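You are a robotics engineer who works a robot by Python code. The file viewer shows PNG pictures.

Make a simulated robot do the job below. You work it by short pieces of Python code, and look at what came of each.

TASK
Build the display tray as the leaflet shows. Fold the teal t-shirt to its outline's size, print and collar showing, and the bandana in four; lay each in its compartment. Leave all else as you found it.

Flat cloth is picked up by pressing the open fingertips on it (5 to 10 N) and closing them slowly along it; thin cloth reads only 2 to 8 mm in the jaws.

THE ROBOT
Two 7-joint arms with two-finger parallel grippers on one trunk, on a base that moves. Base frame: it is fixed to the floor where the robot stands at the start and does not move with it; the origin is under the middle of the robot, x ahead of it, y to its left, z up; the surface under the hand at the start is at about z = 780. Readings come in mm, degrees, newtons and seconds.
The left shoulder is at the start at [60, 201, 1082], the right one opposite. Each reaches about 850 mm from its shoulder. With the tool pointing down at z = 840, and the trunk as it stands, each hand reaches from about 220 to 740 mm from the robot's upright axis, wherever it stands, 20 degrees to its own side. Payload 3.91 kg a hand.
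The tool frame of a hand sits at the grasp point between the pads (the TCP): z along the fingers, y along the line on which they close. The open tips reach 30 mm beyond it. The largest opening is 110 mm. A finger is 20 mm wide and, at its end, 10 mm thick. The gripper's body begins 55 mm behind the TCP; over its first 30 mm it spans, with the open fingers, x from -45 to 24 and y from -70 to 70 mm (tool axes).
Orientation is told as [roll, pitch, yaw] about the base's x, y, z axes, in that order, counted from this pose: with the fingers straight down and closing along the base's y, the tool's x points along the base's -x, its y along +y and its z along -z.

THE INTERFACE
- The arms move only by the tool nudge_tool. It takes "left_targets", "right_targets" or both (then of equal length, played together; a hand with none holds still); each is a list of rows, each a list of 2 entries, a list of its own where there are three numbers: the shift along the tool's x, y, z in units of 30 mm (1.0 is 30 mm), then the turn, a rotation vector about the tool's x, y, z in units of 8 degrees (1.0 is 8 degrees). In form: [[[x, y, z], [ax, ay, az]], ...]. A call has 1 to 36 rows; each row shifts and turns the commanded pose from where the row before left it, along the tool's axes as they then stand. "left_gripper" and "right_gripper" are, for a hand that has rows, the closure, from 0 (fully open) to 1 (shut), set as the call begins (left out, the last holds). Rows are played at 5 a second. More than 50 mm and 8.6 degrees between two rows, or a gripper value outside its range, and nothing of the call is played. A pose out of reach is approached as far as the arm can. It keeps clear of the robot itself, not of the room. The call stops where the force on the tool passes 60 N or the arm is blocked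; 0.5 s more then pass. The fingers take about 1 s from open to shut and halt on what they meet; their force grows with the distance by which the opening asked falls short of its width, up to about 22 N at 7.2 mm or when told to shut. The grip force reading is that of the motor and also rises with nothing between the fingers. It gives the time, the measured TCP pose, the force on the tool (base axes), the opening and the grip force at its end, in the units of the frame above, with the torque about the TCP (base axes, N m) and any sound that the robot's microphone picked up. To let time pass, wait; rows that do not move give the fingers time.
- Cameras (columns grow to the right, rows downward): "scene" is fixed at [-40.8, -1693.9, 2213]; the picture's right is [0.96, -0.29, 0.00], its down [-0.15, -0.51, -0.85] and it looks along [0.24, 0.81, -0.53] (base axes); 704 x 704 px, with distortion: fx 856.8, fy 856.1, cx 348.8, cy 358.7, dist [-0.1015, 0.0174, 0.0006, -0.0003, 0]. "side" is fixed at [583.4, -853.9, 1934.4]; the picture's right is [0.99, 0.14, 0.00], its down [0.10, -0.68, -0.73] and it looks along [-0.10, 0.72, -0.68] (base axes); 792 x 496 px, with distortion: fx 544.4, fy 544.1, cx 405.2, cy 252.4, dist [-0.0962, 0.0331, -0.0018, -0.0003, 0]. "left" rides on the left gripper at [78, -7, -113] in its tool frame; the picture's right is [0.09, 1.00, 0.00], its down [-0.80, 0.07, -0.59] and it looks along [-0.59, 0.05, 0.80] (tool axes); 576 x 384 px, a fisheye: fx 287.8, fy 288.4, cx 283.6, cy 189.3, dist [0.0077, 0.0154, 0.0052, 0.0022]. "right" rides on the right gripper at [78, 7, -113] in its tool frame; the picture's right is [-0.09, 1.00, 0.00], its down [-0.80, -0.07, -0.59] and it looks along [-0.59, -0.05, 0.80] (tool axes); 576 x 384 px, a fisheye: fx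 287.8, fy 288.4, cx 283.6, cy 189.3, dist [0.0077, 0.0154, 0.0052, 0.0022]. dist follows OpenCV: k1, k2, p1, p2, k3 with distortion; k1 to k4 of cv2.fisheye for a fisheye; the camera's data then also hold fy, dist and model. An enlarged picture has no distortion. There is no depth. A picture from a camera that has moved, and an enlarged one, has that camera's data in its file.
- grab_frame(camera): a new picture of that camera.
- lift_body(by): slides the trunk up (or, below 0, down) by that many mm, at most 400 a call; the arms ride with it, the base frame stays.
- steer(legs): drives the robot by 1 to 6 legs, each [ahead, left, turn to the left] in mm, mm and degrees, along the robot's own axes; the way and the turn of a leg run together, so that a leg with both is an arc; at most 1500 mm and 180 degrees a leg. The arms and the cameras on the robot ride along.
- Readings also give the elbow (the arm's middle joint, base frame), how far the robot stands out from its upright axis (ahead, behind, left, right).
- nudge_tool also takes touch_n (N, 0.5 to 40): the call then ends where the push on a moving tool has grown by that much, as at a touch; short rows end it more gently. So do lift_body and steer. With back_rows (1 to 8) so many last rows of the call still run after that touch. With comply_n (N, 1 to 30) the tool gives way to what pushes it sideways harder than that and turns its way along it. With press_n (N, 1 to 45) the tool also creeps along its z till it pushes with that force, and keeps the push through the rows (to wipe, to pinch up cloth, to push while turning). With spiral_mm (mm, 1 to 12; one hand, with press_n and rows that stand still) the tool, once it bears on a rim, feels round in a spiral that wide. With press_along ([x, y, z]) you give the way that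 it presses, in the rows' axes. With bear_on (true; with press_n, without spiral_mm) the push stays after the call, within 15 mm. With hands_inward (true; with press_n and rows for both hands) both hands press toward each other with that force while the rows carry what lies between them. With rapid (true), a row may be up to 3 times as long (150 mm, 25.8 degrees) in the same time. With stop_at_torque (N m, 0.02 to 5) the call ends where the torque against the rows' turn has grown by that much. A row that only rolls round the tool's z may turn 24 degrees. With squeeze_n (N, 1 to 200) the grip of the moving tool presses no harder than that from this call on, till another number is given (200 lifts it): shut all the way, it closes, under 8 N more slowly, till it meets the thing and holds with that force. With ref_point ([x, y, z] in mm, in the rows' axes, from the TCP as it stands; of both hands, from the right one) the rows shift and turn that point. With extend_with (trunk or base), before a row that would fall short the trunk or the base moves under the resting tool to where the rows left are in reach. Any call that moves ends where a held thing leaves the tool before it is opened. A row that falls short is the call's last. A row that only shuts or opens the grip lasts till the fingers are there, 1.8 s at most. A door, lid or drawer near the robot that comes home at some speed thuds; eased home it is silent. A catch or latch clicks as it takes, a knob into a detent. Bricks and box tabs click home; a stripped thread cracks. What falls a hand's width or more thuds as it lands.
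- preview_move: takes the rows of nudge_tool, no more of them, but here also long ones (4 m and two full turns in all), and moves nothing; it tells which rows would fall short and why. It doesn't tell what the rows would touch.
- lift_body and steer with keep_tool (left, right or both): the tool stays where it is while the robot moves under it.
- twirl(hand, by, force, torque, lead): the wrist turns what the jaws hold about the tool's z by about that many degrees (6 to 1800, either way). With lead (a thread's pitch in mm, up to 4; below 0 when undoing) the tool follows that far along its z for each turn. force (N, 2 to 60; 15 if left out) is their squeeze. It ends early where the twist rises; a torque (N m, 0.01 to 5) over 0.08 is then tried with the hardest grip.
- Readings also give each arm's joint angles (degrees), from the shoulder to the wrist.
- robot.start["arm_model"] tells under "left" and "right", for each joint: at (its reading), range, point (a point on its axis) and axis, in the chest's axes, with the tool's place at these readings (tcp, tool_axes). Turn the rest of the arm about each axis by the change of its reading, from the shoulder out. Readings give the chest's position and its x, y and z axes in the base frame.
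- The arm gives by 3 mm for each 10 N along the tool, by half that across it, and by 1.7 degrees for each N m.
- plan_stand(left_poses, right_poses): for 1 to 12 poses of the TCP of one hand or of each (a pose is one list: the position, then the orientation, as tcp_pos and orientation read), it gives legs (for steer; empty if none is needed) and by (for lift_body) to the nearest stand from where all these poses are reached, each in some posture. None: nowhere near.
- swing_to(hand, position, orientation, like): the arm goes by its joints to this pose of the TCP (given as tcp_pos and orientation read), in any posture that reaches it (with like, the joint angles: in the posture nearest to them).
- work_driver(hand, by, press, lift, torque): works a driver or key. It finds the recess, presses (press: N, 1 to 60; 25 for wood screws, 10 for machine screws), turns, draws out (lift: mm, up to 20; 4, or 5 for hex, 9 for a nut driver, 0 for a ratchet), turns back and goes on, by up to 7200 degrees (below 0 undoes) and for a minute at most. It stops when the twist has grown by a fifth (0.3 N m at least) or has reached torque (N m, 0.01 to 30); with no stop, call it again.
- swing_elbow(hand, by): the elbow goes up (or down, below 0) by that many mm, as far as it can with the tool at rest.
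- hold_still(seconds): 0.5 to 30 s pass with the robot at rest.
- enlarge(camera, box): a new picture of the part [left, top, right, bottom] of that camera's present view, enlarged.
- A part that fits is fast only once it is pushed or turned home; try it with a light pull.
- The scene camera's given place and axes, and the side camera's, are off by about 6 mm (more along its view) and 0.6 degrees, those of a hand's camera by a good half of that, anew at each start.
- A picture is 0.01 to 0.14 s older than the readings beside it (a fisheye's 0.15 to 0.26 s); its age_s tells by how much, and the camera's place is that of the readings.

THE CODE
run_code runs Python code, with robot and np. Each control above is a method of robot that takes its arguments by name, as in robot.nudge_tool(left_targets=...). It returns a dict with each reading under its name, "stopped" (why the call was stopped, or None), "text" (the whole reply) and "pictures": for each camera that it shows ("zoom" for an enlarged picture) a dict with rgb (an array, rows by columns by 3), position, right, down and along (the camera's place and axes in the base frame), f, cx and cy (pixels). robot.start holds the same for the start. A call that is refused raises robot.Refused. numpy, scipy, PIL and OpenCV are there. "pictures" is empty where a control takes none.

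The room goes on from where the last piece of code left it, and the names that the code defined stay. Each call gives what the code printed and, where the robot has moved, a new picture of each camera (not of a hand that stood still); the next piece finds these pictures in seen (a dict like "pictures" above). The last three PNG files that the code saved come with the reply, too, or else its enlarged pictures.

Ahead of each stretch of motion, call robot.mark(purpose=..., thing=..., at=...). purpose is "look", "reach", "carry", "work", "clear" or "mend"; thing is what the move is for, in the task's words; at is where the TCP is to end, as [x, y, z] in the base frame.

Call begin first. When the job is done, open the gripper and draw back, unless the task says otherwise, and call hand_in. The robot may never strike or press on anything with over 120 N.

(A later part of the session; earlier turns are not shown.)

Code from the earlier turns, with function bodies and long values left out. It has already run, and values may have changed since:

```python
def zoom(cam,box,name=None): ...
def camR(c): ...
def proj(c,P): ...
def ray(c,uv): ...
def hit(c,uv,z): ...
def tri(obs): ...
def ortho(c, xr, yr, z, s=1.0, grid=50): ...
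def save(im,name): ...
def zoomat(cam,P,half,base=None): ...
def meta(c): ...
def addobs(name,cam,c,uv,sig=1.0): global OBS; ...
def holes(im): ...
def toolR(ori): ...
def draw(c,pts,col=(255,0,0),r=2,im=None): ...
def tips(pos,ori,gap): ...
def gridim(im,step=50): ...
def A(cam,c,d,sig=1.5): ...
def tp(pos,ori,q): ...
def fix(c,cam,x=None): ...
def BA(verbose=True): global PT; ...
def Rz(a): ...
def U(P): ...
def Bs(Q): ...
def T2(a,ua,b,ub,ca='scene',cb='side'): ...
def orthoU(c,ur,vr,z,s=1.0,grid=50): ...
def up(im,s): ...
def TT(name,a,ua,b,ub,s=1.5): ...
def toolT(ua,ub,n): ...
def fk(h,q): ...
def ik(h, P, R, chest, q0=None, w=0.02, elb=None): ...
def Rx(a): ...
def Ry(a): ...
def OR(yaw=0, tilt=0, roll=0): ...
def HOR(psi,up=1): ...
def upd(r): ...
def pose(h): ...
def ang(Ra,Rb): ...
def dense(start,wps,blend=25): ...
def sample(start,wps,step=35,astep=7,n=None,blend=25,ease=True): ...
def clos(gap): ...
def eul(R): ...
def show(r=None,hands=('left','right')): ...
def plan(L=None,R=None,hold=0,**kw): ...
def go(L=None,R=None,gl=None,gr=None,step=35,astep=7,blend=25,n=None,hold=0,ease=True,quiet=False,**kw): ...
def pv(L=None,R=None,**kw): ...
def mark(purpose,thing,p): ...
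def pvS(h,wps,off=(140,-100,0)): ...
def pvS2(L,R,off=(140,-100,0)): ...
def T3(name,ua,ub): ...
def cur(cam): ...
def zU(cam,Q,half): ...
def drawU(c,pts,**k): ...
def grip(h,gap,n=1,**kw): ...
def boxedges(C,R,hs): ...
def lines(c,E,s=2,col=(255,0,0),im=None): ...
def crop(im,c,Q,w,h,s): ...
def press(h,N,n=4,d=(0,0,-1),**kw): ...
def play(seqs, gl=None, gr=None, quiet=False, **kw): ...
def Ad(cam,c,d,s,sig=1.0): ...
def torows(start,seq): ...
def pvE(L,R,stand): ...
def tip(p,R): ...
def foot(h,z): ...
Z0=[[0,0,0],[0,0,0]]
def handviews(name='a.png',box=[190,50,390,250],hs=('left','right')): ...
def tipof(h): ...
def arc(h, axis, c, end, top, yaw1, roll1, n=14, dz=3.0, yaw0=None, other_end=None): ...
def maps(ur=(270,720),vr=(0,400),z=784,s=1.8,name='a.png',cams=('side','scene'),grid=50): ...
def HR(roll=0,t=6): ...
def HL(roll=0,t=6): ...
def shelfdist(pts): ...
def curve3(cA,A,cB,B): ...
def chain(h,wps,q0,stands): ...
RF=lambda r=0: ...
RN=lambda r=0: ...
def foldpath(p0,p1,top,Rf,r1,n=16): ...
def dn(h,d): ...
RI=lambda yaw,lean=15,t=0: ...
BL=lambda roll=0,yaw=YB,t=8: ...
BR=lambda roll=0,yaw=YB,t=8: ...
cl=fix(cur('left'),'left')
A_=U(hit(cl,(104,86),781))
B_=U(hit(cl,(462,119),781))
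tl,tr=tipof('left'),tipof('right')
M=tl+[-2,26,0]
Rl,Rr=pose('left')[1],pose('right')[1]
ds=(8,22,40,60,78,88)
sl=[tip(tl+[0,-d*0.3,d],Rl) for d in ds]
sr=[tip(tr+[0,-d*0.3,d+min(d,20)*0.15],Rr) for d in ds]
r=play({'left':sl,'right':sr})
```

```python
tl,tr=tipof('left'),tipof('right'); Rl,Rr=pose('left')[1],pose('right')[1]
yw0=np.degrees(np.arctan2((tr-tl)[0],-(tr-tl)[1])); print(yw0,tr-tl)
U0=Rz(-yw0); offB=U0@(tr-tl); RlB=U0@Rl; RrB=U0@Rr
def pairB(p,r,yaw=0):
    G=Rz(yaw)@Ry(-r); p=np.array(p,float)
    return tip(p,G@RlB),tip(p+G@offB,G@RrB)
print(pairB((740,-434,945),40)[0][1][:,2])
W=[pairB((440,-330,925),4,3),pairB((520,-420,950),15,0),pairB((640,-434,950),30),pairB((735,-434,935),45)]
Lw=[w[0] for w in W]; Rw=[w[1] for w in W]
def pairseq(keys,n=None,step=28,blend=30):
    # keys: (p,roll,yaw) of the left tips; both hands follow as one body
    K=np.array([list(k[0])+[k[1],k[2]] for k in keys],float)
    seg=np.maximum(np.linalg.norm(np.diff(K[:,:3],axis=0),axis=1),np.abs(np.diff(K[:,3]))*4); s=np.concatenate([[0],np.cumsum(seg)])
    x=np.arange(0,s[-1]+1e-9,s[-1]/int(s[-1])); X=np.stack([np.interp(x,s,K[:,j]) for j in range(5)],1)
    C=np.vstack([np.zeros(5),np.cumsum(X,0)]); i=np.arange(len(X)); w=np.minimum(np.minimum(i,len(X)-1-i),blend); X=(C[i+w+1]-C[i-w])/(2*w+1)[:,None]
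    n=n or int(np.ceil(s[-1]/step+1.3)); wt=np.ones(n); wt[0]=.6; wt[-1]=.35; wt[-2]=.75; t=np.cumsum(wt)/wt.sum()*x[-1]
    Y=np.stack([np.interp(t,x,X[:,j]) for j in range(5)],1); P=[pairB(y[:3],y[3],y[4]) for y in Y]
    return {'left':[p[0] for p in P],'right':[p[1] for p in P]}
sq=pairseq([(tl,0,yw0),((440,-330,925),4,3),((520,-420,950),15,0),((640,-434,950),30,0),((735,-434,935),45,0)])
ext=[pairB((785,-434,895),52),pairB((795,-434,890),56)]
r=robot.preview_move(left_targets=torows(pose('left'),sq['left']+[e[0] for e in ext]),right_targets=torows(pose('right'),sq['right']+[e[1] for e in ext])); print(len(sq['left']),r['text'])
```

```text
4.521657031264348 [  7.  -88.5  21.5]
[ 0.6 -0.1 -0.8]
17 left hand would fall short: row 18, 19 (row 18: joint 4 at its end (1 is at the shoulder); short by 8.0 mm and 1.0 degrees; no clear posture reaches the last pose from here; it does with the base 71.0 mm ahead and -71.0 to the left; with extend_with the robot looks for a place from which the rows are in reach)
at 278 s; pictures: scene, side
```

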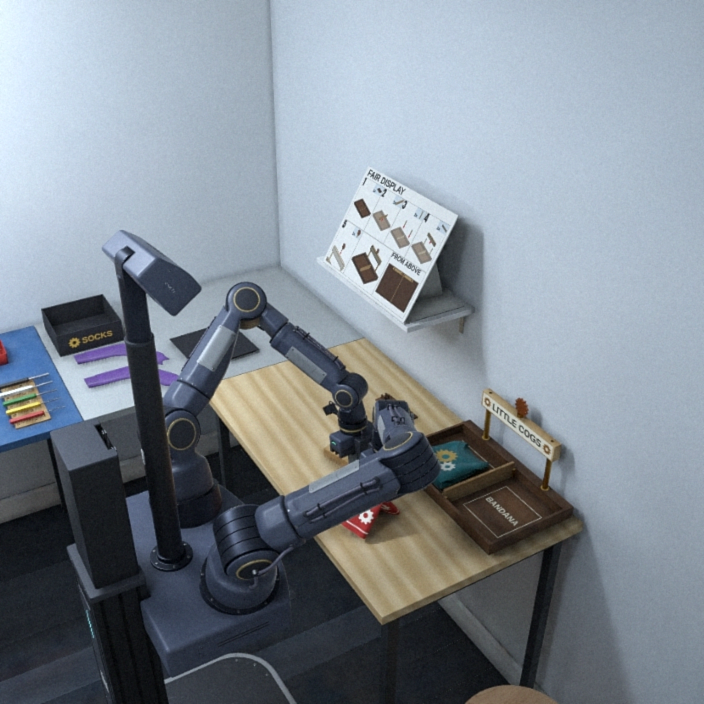

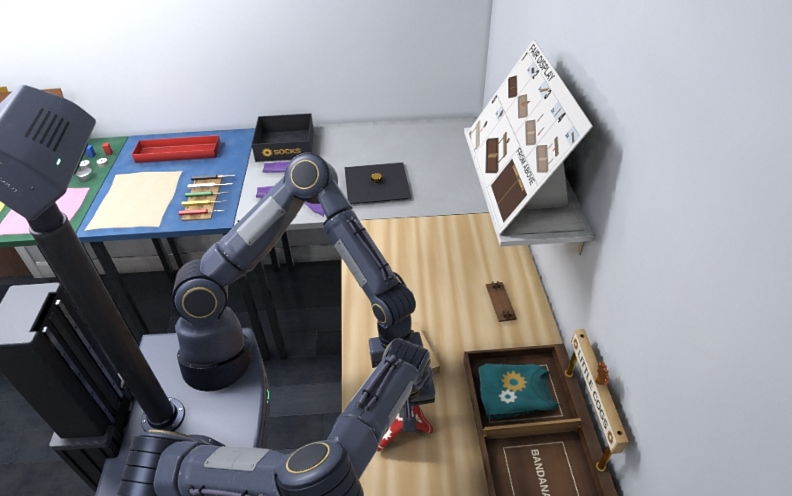

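```python
mark('carry','bandana',sq['left'][-1][0])
r=play(sq); print(tipof('left'),tipof('right'))
zs_=zU('side',[750,-460,860],70); zc_=zU('scene',[750,-475,870],60); save(zs_['rgb'],'b.png'); save(zc_['rgb'],'c.png')
z0=handviews('a.png',[150,0,450,240])
```

```text
left p [ 715.1 -429.2  957.2] rpy [ 45.3  -5.9 -95.5] F [ 1.6  0.1 -0.5] T [-0.01, 0.12, -0.03] gap 2.5 gf 11.1 elb [ 321.7 -215.9 1156.9] q [-16.9  82.6  27.7  32.9 -74.9  40.6 -41.3]
right p [ 699.7 -527.   972.2] rpy [-45.3  -5.3  96.4] F [0.  0.  0.2] T [-0.01, 0.02, 0.02] gap 2.0 gf 6.5 elb [ 285.8 -700.2 1191. ] q [ 21.6  62.6  44.9  64.8 -83.3  34.1 -52.4]
t 282.5 chest [ -54.  -346.3 1082.3]
  | left joints allow a turn about the tool's z of: [130.0, -220.0]
  | right joints allow a turn about the tool's z of: [160.0, -120.0]
[ 736.1 -433.4  936.2] [ 720.7 -522.7  951.2]
at 283 s; pictures: scene, right, left, side, b.png, c.png, a.png
```

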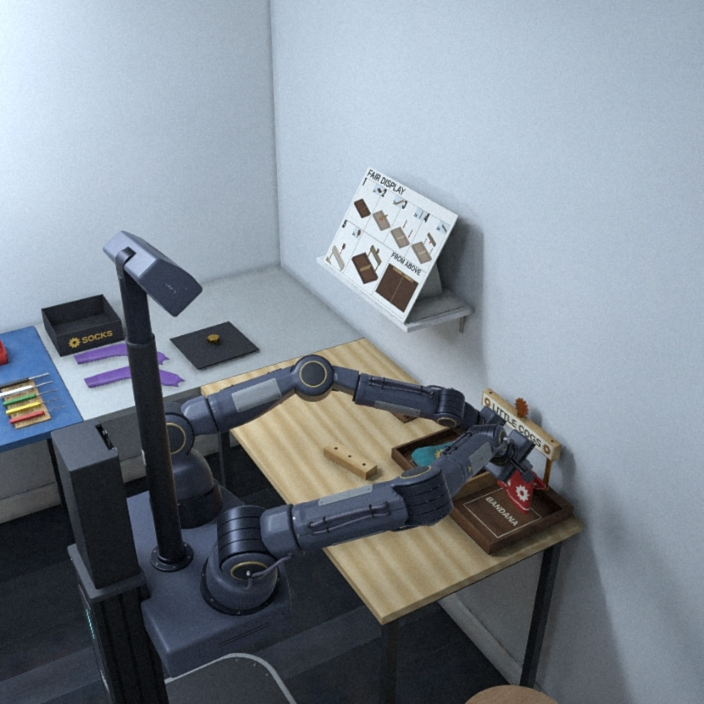

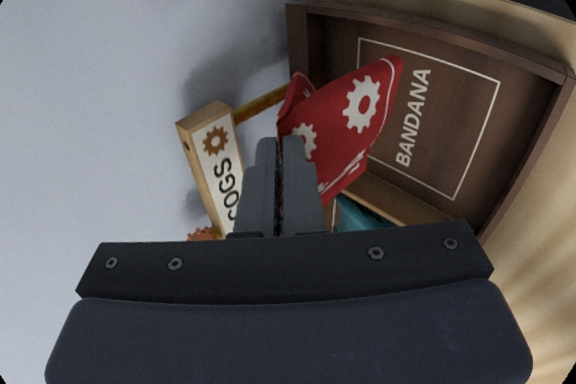

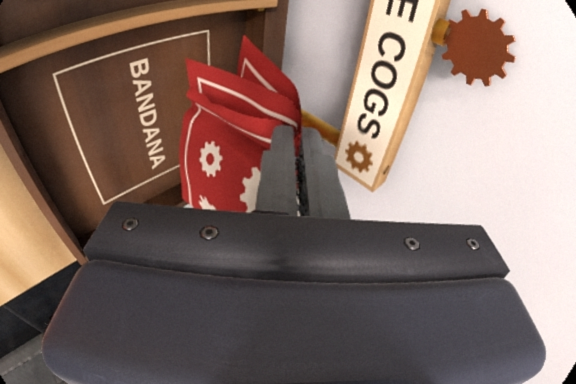

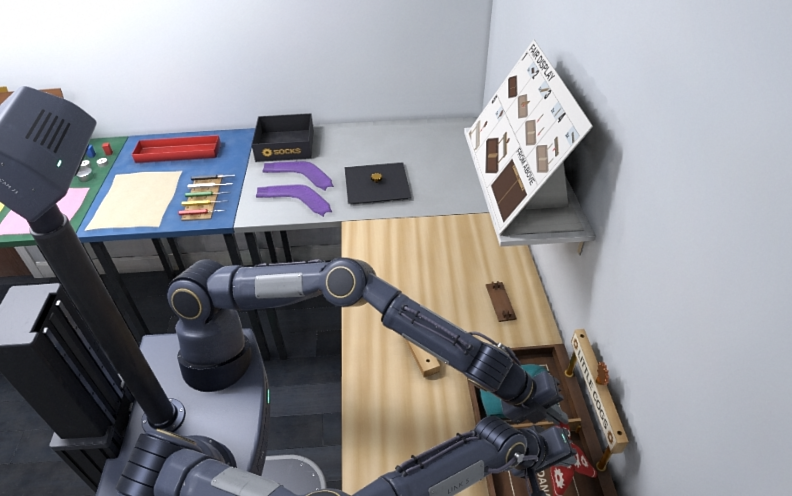

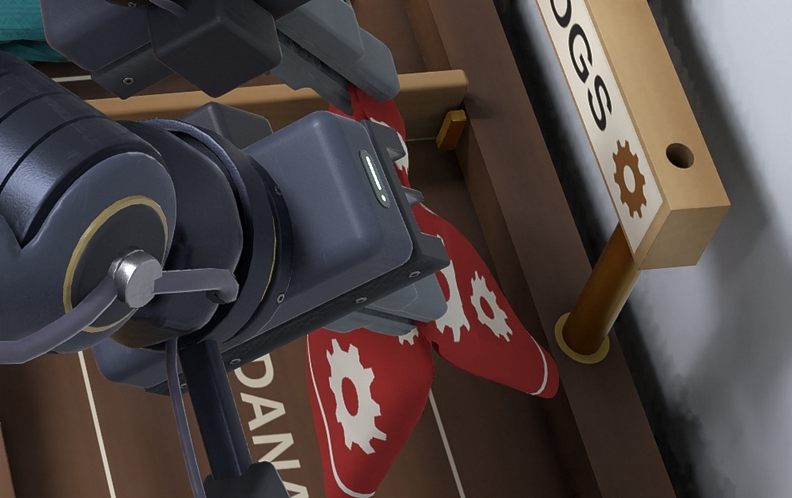

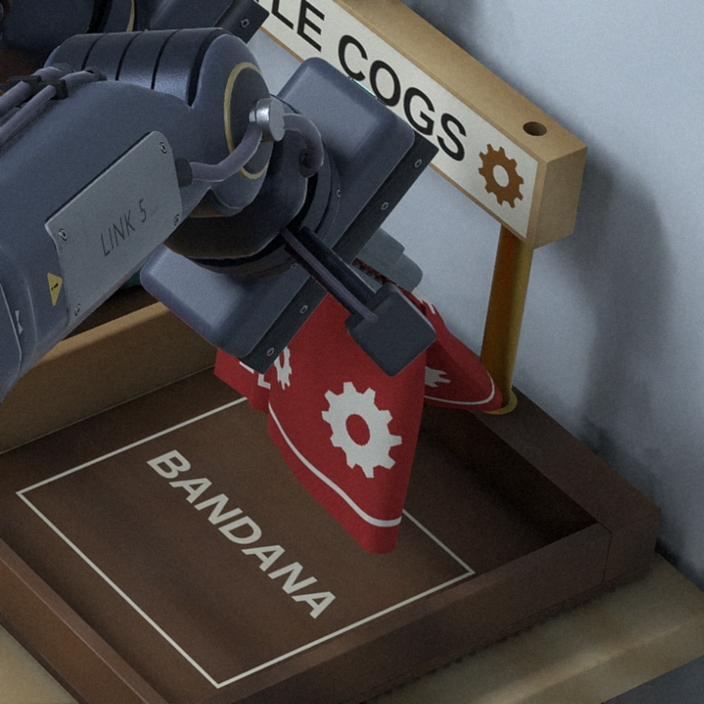

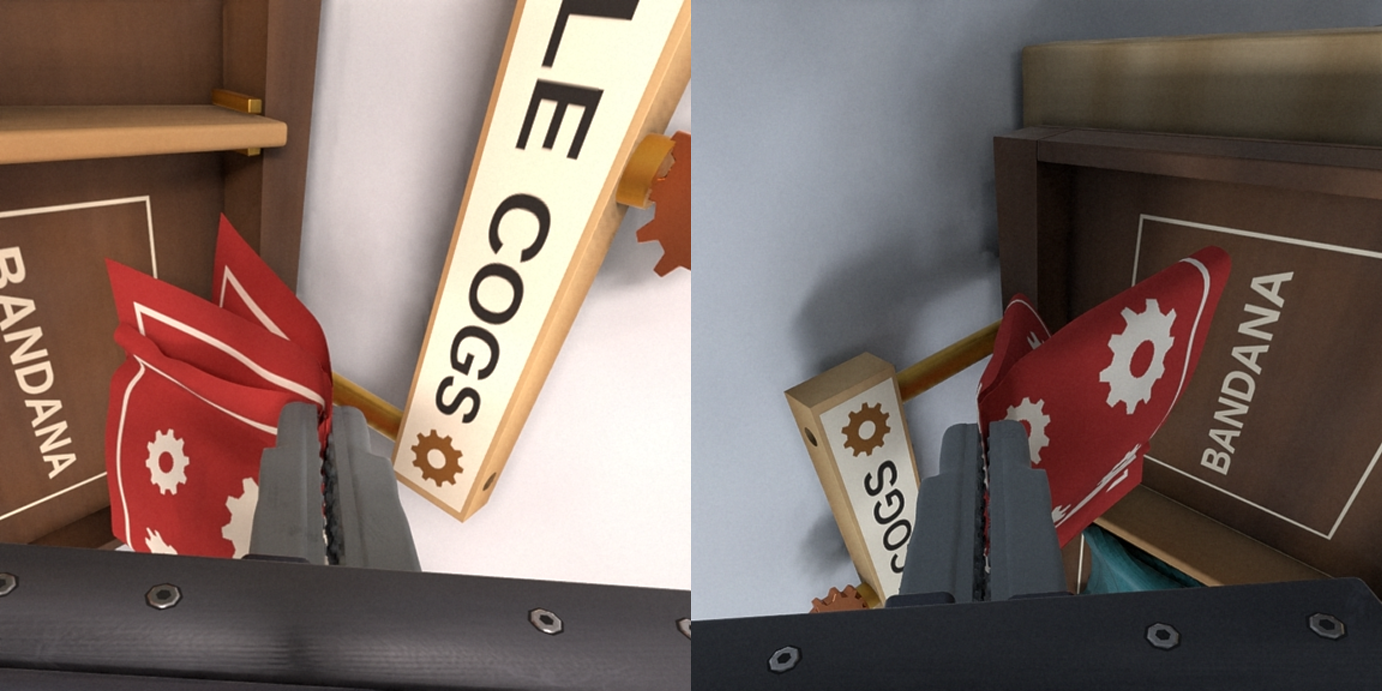

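```python
cs=fix(zs_,'side'); cc=fix(zc_,'scene'); cl=fix(z0[0],'left'); cr=fix(z0[1],'right')
L_=lambda x,y:(x/1.2,y/1.2); R_=lambda x,y:((x-691)/1.2,y/1.2)
for nm,obs in dict(nearR=[(cc,(383,552)),(cr,R_(1218,247))],farR=[(cc,(500,404)),(cr,R_(1018,293)),(cs,(552,396))],nearL_in=[(cl,L_(106,259)),(cc,(216,372)),(cr,R_(1141,484))],nearL_out=[(cl,L_(114,338)),(cr,R_(1149,443))]).items():
    P,e=tri(obs); print(nm,U(P).round(1),e.round(1))
for z in(840,850,860,870): print(z,U(hit(cl,L_(222,212),z)).round(1))
```

```text
nearR [ 712.3 -549.2  832.7] [1.2 1.2]
farR [ 793.9 -522.2  855.8] [0.6 1.  0.5]
nearL_in [ 731.6 -416.3  822.8] [0.1 0.4 0.4]
nearL_out [ 729.8 -446.8  823.9] [0.7 0.7]
840 [ 773.9 -400.6  840. ]
850 [ 766.2 -397.4  850. ]
860 [ 758.6 -394.3  860. ]
870 [ 750.9 -391.1  870. ]
at 283 s; pictures: none, as the robot has not moved
```

```python
tl=tipof('left'); vB=-433.5
keys=[(tl,45,0),((770,vB,922),51,0),((773,vB,898),52,0),((745,vB,895),51,0),((712,vB,882),50,0),((686,vB,860),50,0),((669,vB,833),50,0),((663,vB,806),50,0)]
sq=pairseq(keys,step=17,blend=7)
r=robot.preview_move(left_targets=torows(pose('left'),sq['left']),right_targets=torows(pose('right'),sq['right'])); print(len(sq['left']),r['text'])
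if 'every row' in r['text']:
    mark('carry','bandana',sq['left'][-1][0])
    r=play(sq); print(tipof('left'),tipof('right'))
    zs_=zU('side',[700,-460,800],70); zc_=zU('scene',[700,-475,800],55); save(zs_['rgb'],'b.png'); save(zc_['rgb'],'c.png')
    z0=handviews('a.png',[150,0,450,240])
```

```text
15 every row is in reach
left p [ 639.8 -429.2  824.8] rpy [ 50.1  -5.4 -95.7] F [ 2.   0.5 -0.7] T [-0.05, 0.09, -0.07] gap 2.5 gf 11.3 elb [ 315.7 -233.  1162. ] q [ -20.1   82.8    5.7   61.  -114.8   26.6   21.9]
right p [ 624.3 -525.9  839.1] rpy [-50.5  -5.2  96.3] F [ 0.3 -0.1  0.4] T [-0.02, 0.07, 0.03] gap 2.0 gf 7.1 elb [ 274.  -746.8 1124. ] q [  33.7   71.2   43.1   86.4 -141.7   29.9   -1.6]
t 285.9 chest [ -54.2 -346.4 1082.7]
  | left joints allow a turn about the tool's z of: [290.0, -200.0]
  | right joints allow a turn about the tool's z of: [150.0, -160.0]
[ 662.6 -433.3  805.6] [ 647.1 -521.7  820.1]
at 286 s; pictures: scene, right, left, side, b.png, c.png, a.png
```

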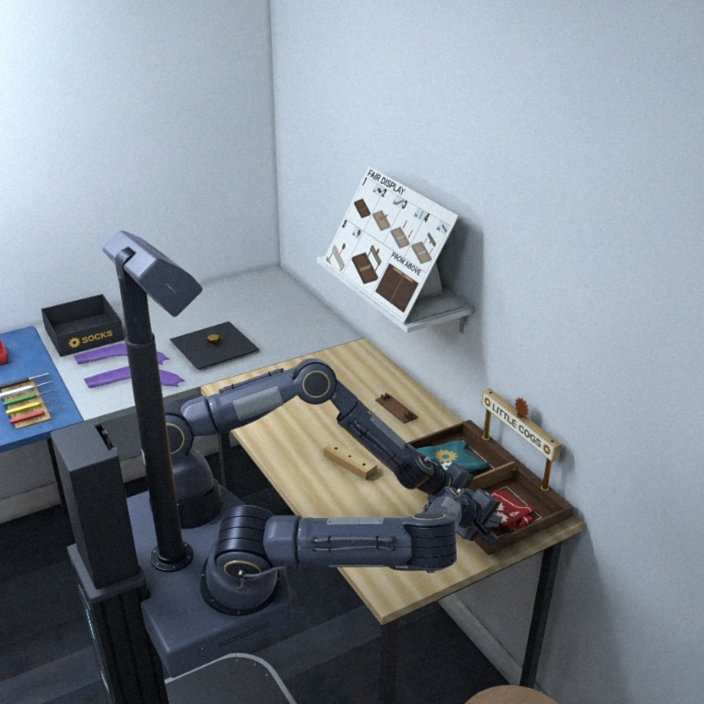

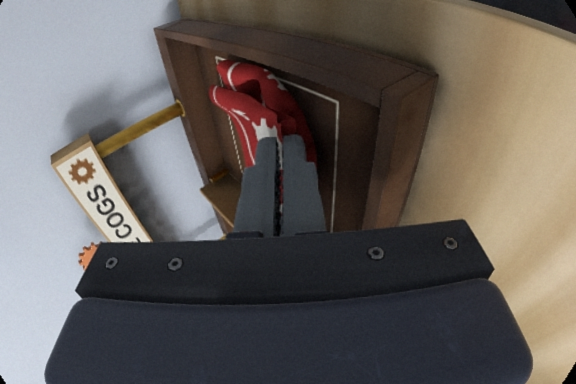

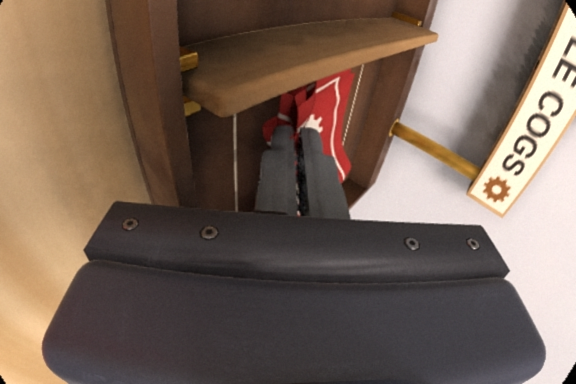

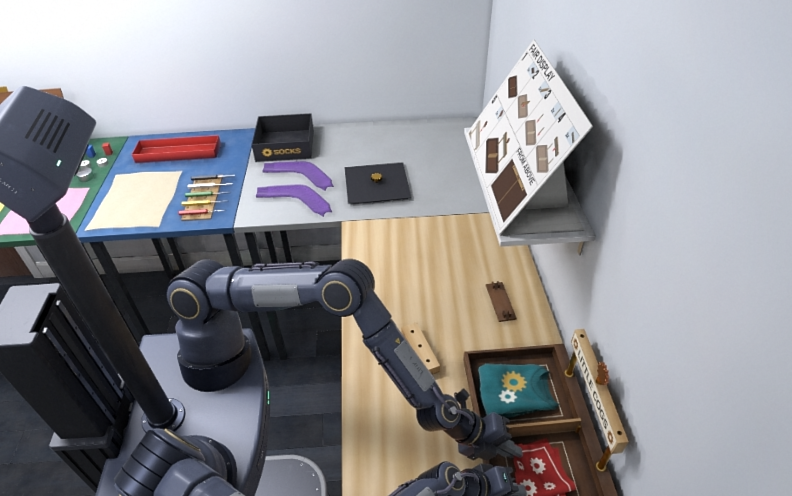

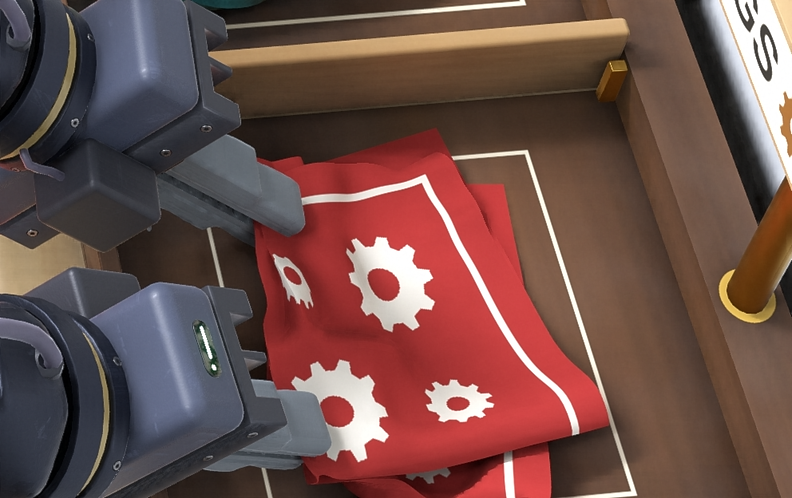

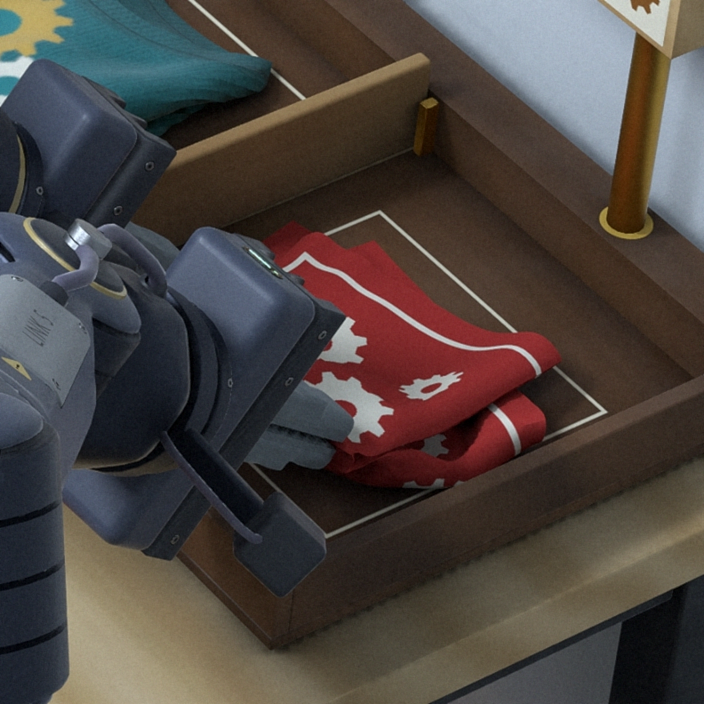

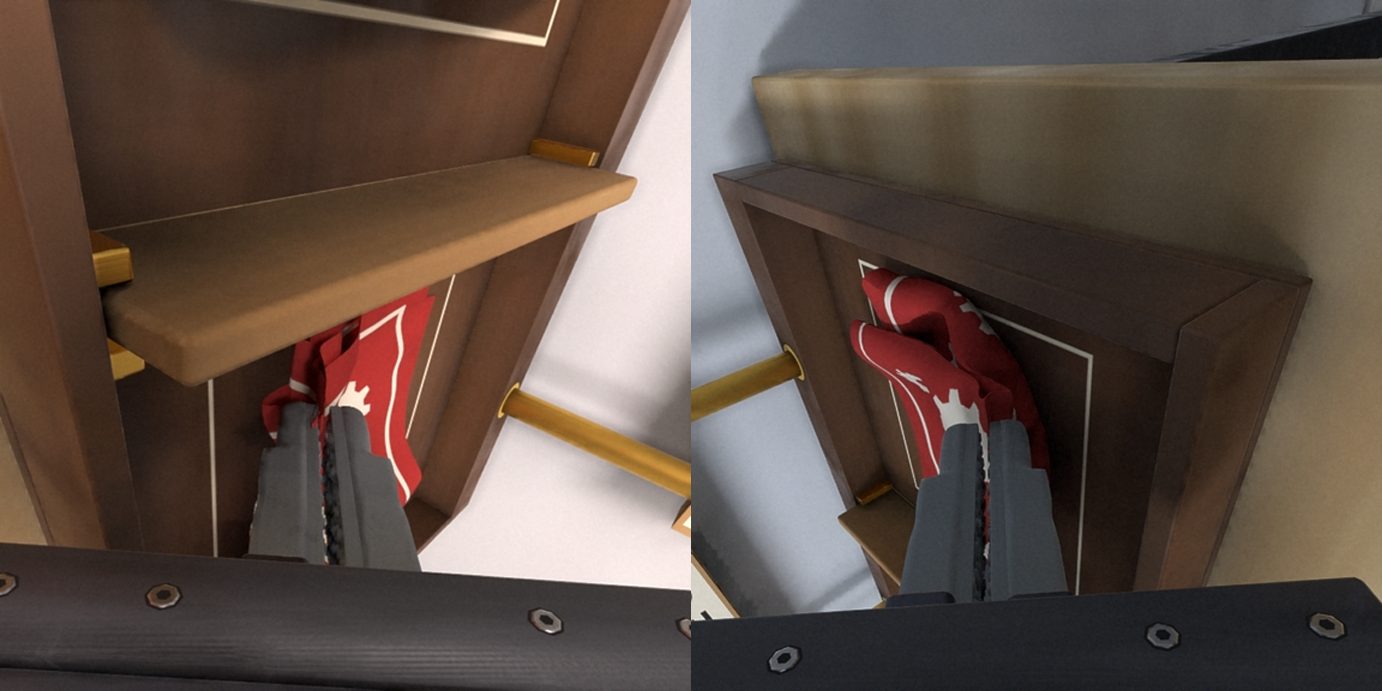

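```python
cs=fix(zs_,'side'); cc=fix(zc_,'scene')
for nm,obs in dict(underL=[(cs,(503,184)),(cc,(375,241))],topInL=[(cs,(437,128)),(cc,(291,222))],topOutL=[(cs,(448,153)),(cc,(317,232))],whiteL=[(cs,(425,177)),(cc,(305,254))],topR=[(cs,(609,425)),(cc,(559,360))],whiteR=[(cs,(576,433)),(cc,(538,373))],gear=[(cs,(458,403)),(cc,(430,385))],underR=[(cs,(550,470)),(cc,(545,420))]).items():
    P,e=tri(obs); print(nm,U(P).round(1),e.round(1))
maps((570,850),(-600,-350),795,2.4,'a.png')
```

```text
underL [ 759.2 -419.1  787.6] [0.3 0.3]
topInL [ 739.9 -391.2  784.9] [0.3 0.3]
topOutL [ 739.8 -405.8  790.9] [0.4 0.4]
whiteL [ 727.4 -414.7  791.2] [0.1 0.1]
topR [ 766.4 -520.7  800.3] [0.5 0.5]
whiteR [ 752.8 -523.5  802.2] [0.1 0.1]
gear [ 711.5 -509.2  803.5] [0.3 0.3]
underR [ 744.  -534.8  792.4] [3. 3.]
at 286 s; pictures: a.png
```

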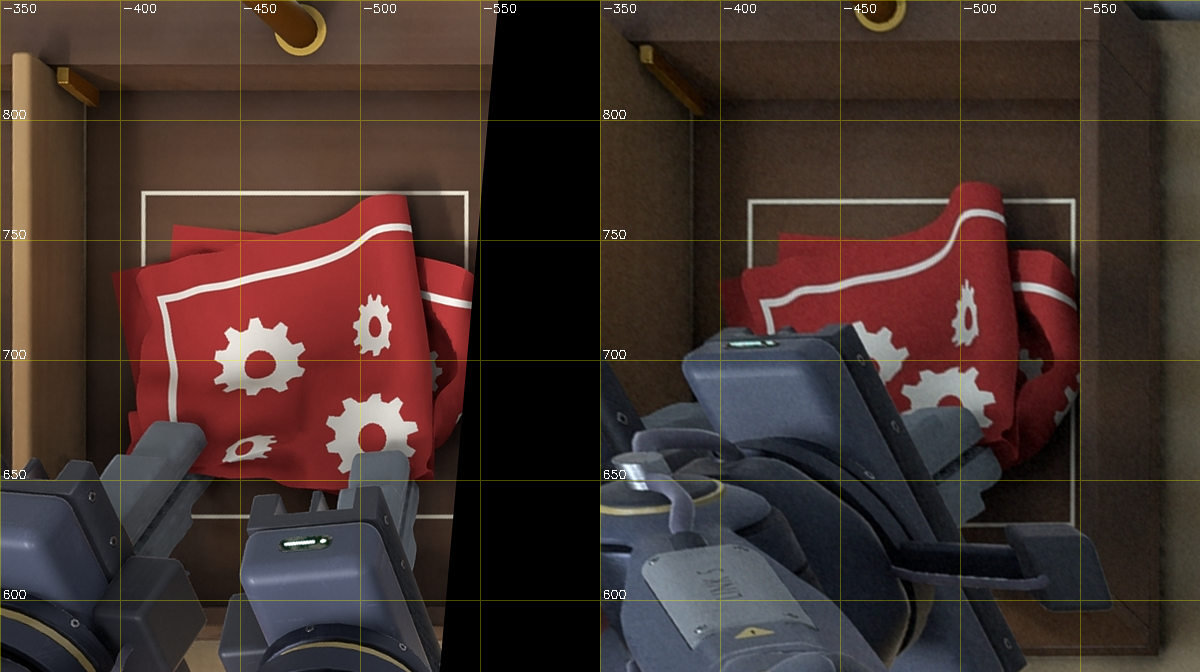

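```python
sq={}
for h in('left','right'):
    t=tipof(h); R=pose(h)[1]; ax=-R[:,2]
    sq[h]=[tip(t+ax*d+[0,0,z_],R) for d,z_ in((0,1.5),(1,3),(4,3),(16,2),(32,2),(48,5),(60,18),(64,36))]
mark('clear','bandana',sq['left'][-1][0])
r=play(sq,gl=16,gr=16); print(tipof('left'),tipof('right'))
maps((570,850),(-600,-350),795,2.4,'a.png')
zs_=zU('side',[700,-460,800],60); zc_=zU('scene',[700,-475,800],48); save(zs_['rgb'],'b.png'); save(zc_['rgb'],'c.png')
```

```text
left p [ 591.2 -420.6  902. ] rpy [ 50.   -5.4 -95.7] F [ 2.   0.2 -0.8] T [-0.03, 0.1, -0.04] gap 16.5 gf 0.1 elb [ 289.1 -210.4 1244. ] q [ -22.8   67.9    7.1   79.  -114.4   31.1   25.3]
right p [ 575.8 -535.5  915.4] rpy [-50.1  -4.9  96.3] F [ 0.2 -0.1  0.1] T [0.02, 0.03, 0.02] gap 16.0 gf 0.0 elb [ 235.1 -764.5 1200. ] q [  36.5   56.6   45.6  100.8 -133.9   32.3   -0.8]
t 287.9 chest [ -54.7 -346.4 1082.6]
  | left joints allow a turn about the tool's z of: [280.0, -200.0]
  | right joints allow a turn about the tool's z of: [230.0, -220.0]
[ 613.9 -424.7  882.8] [ 598.5 -531.4  896.2]
at 288 s; pictures: scene, right, left, side, a.png, b.png, c.png
```

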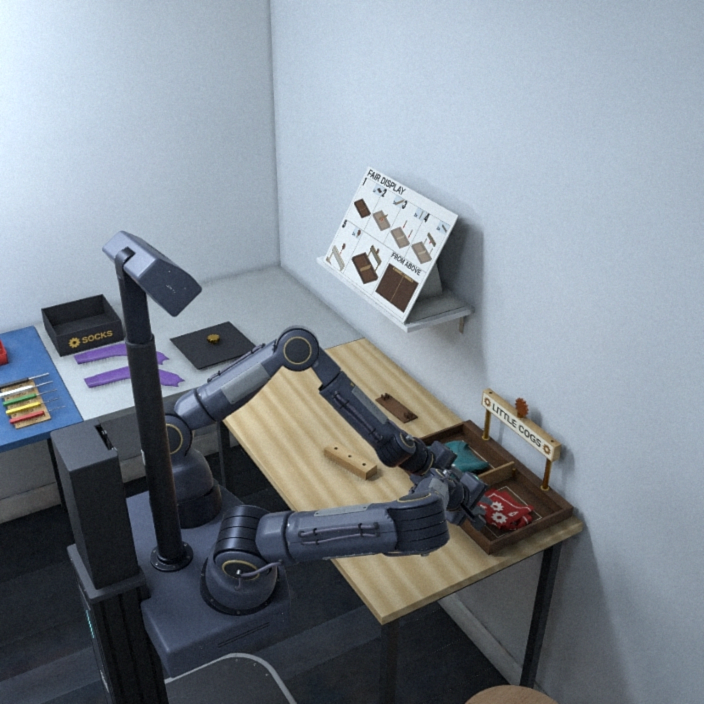

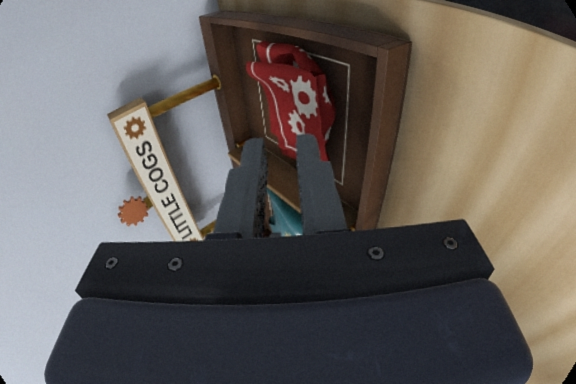

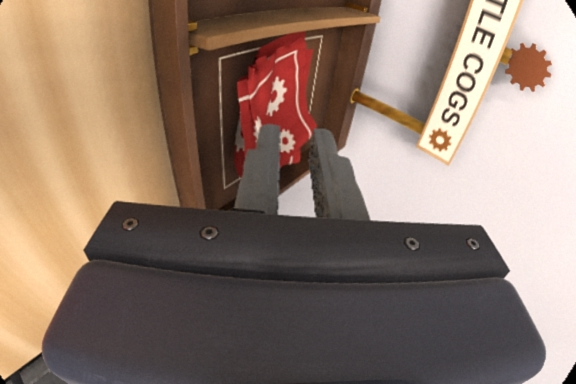

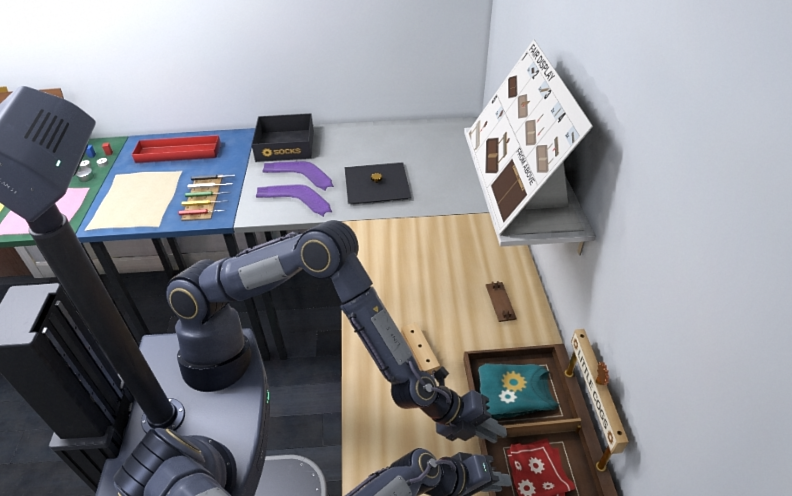

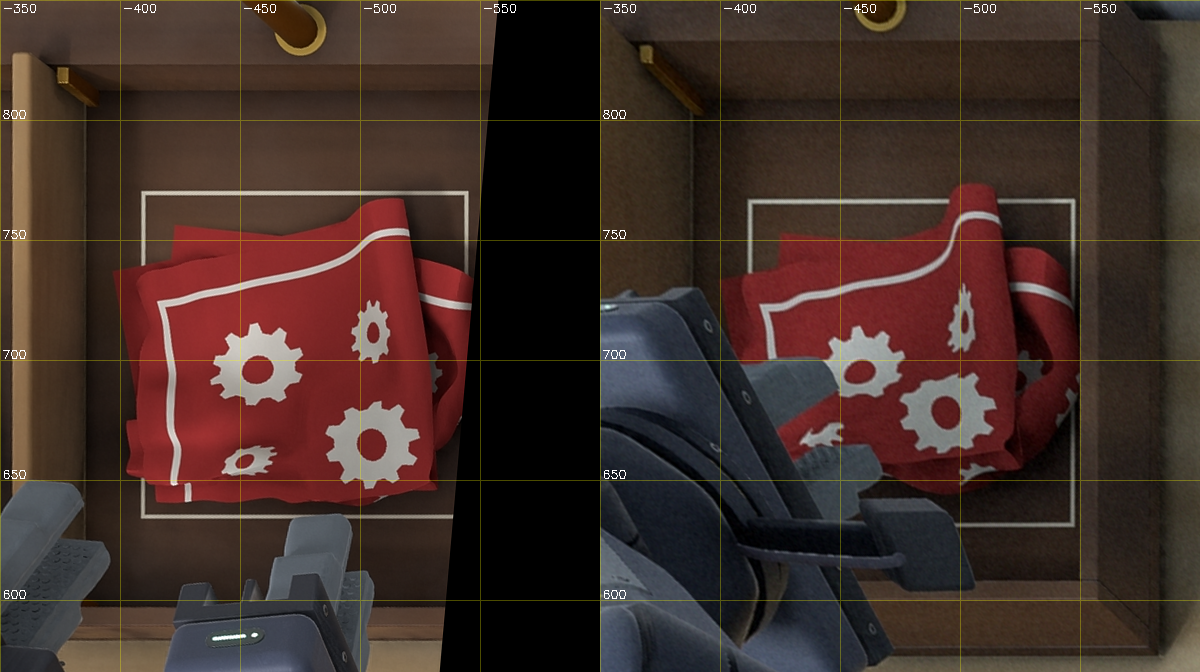

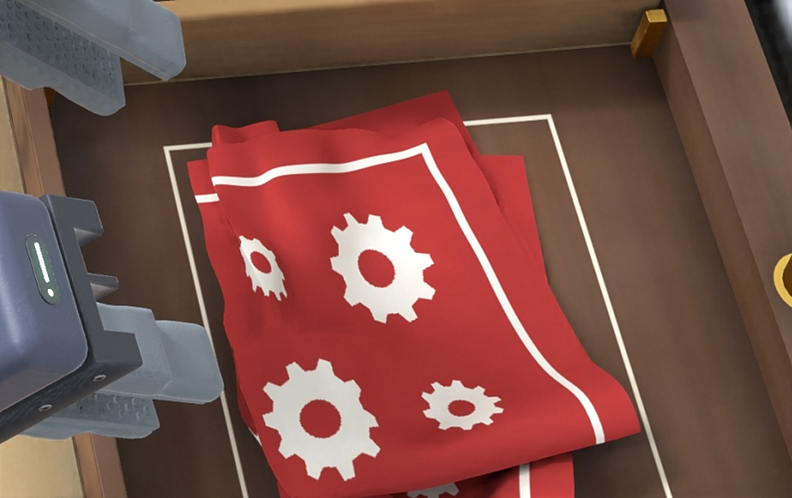

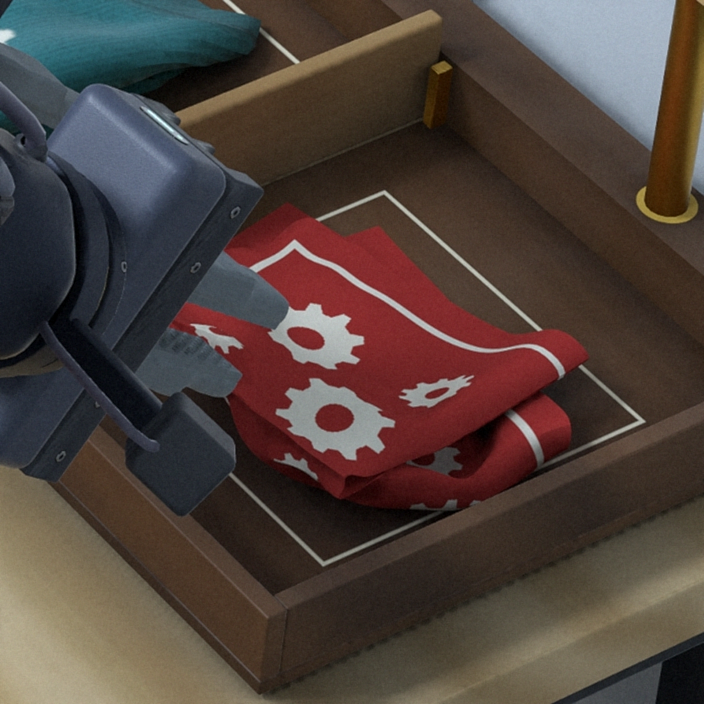

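```python
za=zoom('left',[215,20,345,185]); zb=zoom('right',[235,30,355,175]); save(np.hstack([up(za['rgb'],1.3),up(zb['rgb'],1.3)]),'a.png')
cs=fix(zs_,'side'); cc=fix(zc_,'scene')
for nm,obs in dict(bigR=[(cs,(320,418)),(cc,(335,418))],small=[(cs,(462,408)),(cc,(437,392))],bigL=[(cs,(376,268)),(cc,(315,338))],smallL=[(cs,(262,263)),(cc,(215,336))],foldR=[(cs,(282,497)),(cc,(346,480))],topR=[(cs,(639,430)),(cc,(587,357))]).items():
    P,e=tri(obs); print(nm,U(P).round(1),e.round(1))
```

```text
bigR [ 658.7 -515.   820.4] [0.2 0.2]
small [ 709.2 -509.   803.7] [0.1 0.1]
bigL [ 697.1 -458.5  794.7] [1.5 1.5]
smallL [ 652.8 -461.1  816.3] [0.8 0.8]
foldR [ 641.2 -539.9  822.2] [1.7 1.7]
topR [ 763.9 -520.9  803.9] [0.1 0.1]
at 288 s; pictures: a.png
```

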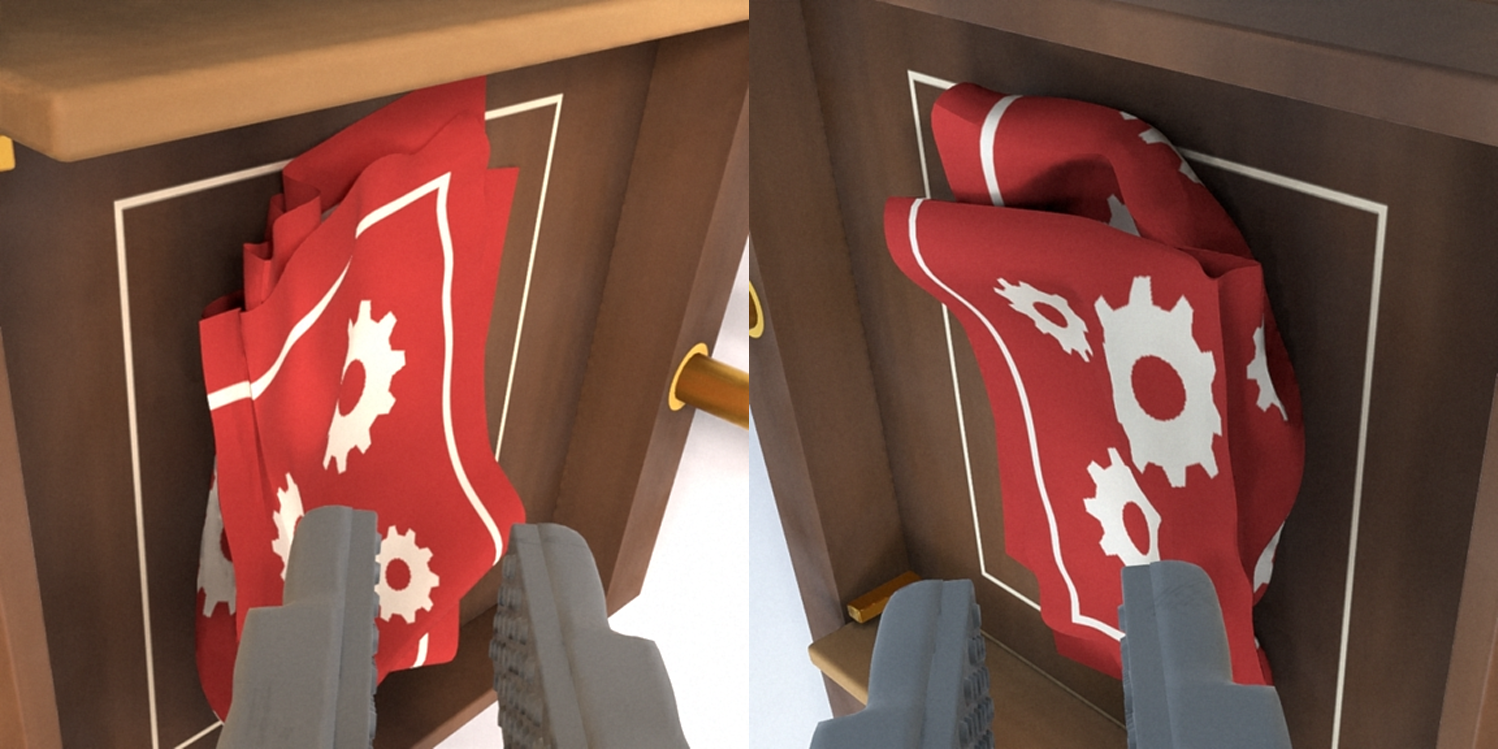

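```python
Rq=OR(3,38,0)
Rw=[tip((690,-490,885),OR(25,32,-14)),tip((758,-470,845),Rq),tip((762,-470,815),Rq)]
Lw=[tip((530,-330,920),HL(-35,8)),tip((430,-170,920),HL(-10,6))]
pv(Lw+[Lw[-1]]*2,Rw+[tip((762,-470,793),Rq),tip((778,-470,793),OR(0,38,0))],step=35,astep=7.5,blend=15)
a=plan(Lw,Rw,step=35,astep=7.5,blend=15); n=len(a['left_targets'])
sl=sample(pose('left'),Lw,n=n,step=35,astep=7.5,blend=15); sr=sample(pose('right'),Rw,n=n,step=35,astep=7.5,blend=15)
print([round(np.linalg.norm(a_[0]-b_[0])) for a_,b_ in zip(sl,sr)])
print([(p+R@np.array([78,7,-113.])).round().tolist() for p,R in sr])
```

```text
16 rows: every row is in reach
[122, 136, 153, 174, 196, 220, 244, 269, 294, 322, 353, 385, 418, 443, 454]
[[497.0, -623.0, 973.0], [501.0, -614.0, 969.0], [506.0, -605.0, 966.0], [511.0, -594.0, 964.0], [516.0, -583.0, 962.0], [522.0, -571.0, 960.0], [529.0, -559.0, 960.0], [536.0, -547.0, 960.0], [545.0, -534.0, 960.0], [556.0, -521.0, 955.0], [570.0, -506.0, 941.0], [586.0, -491.0, 927.0], [603.0, -476.0, 914.0], [611.0, -471.0, 891.0], [612.0, -471.0, 880.0]]
at 288 s; pictures: scene, side
```

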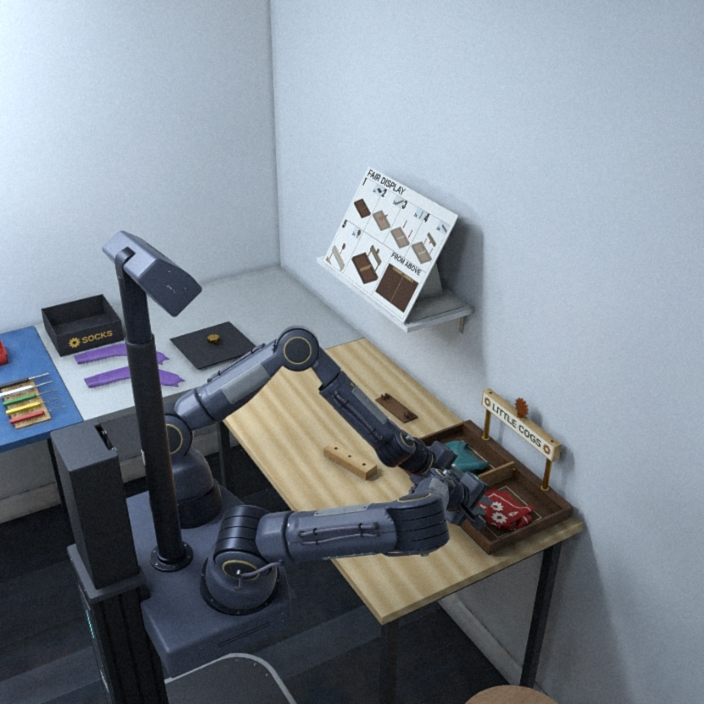

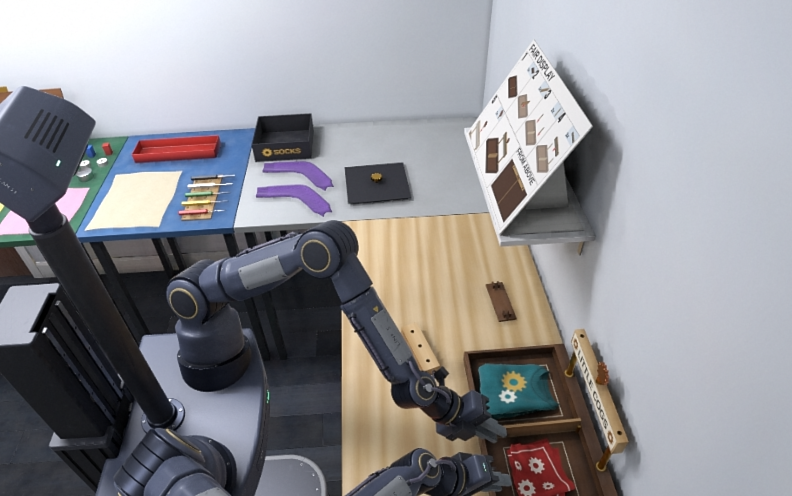

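```python
mark('mend','bandana',tip((762,-470,795),Rq)[0])
r=go(Lw,Rw,gl=110,gr=66,step=35,astep=7.5,blend=15)
r=go(R=[tip((762,-470,790),Rq)],step=3,ease=False,touch_n=3.5); print(tipof('right'))
zs_=zU('side',[720,-460,800],60); zc_=zU('scene',[720,-475,800],48); save(zs_['rgb'],'b.png'); save(zc_['rgb'],'c.png')
handviews('a.png',[140,20,440,260],hs=('right',))
```

```text
left p [ 424.4 -166.5  949.1] rpy [ 10.4  -5.8 -91.3] F [ 0.8 -0.2 -0.4] T [0.03, 0.09, 0.0] gap 109.5 gf 0.0 elb [ 177.5    4.2 1329. ] q [ 16.2  33.5  27.1 106.1 -45.3  43.3 -53.8]
right p [ 743.6 -469.1  840.2] rpy [ -0.3 -38.2   3.4] F [ 0.3 -0.2  0.1] T [0.02, 0.04, 0.03] gap 66.4 gf 0.1 elb [ 337.5 -605.4 1065. ] q [ 11.2  89.1  55.   35.9 -98.7  44.2  31.6]
t 291.9 chest [ -54.5 -345.1 1081.8]
  | left joints allow a turn about the tool's z of: [130.0, -310.0]
  | right joints allow a turn about the tool's z of: [140.0, -200.0]
STOPPED: stopped in row 9 (right hand): the force on the tool changed by as much as was asked; the commanded pose now lies on the row's line, as far along as the tool got
right p [ 744.3 -470.8  818.5] rpy [  0.2 -38.4   3.1] F [-0.  -0.1  1.4] T [-0.01, 0.02, 0.03] gap 66.4 gf 0.0 elb [ 337.2 -602.3 1052. ] q [ 11.4  91.2  54.1  34.  -98.4  41.7  31.1]
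t 294.3 chest [ -54.7 -345.  1081.8]
  | right joints allow a turn about the tool's z of: [140.0, -200.0]
[ 762.9 -469.7  795. ]
at 294 s; pictures: scene, right, left, side, b.png, c.png, a.png
```

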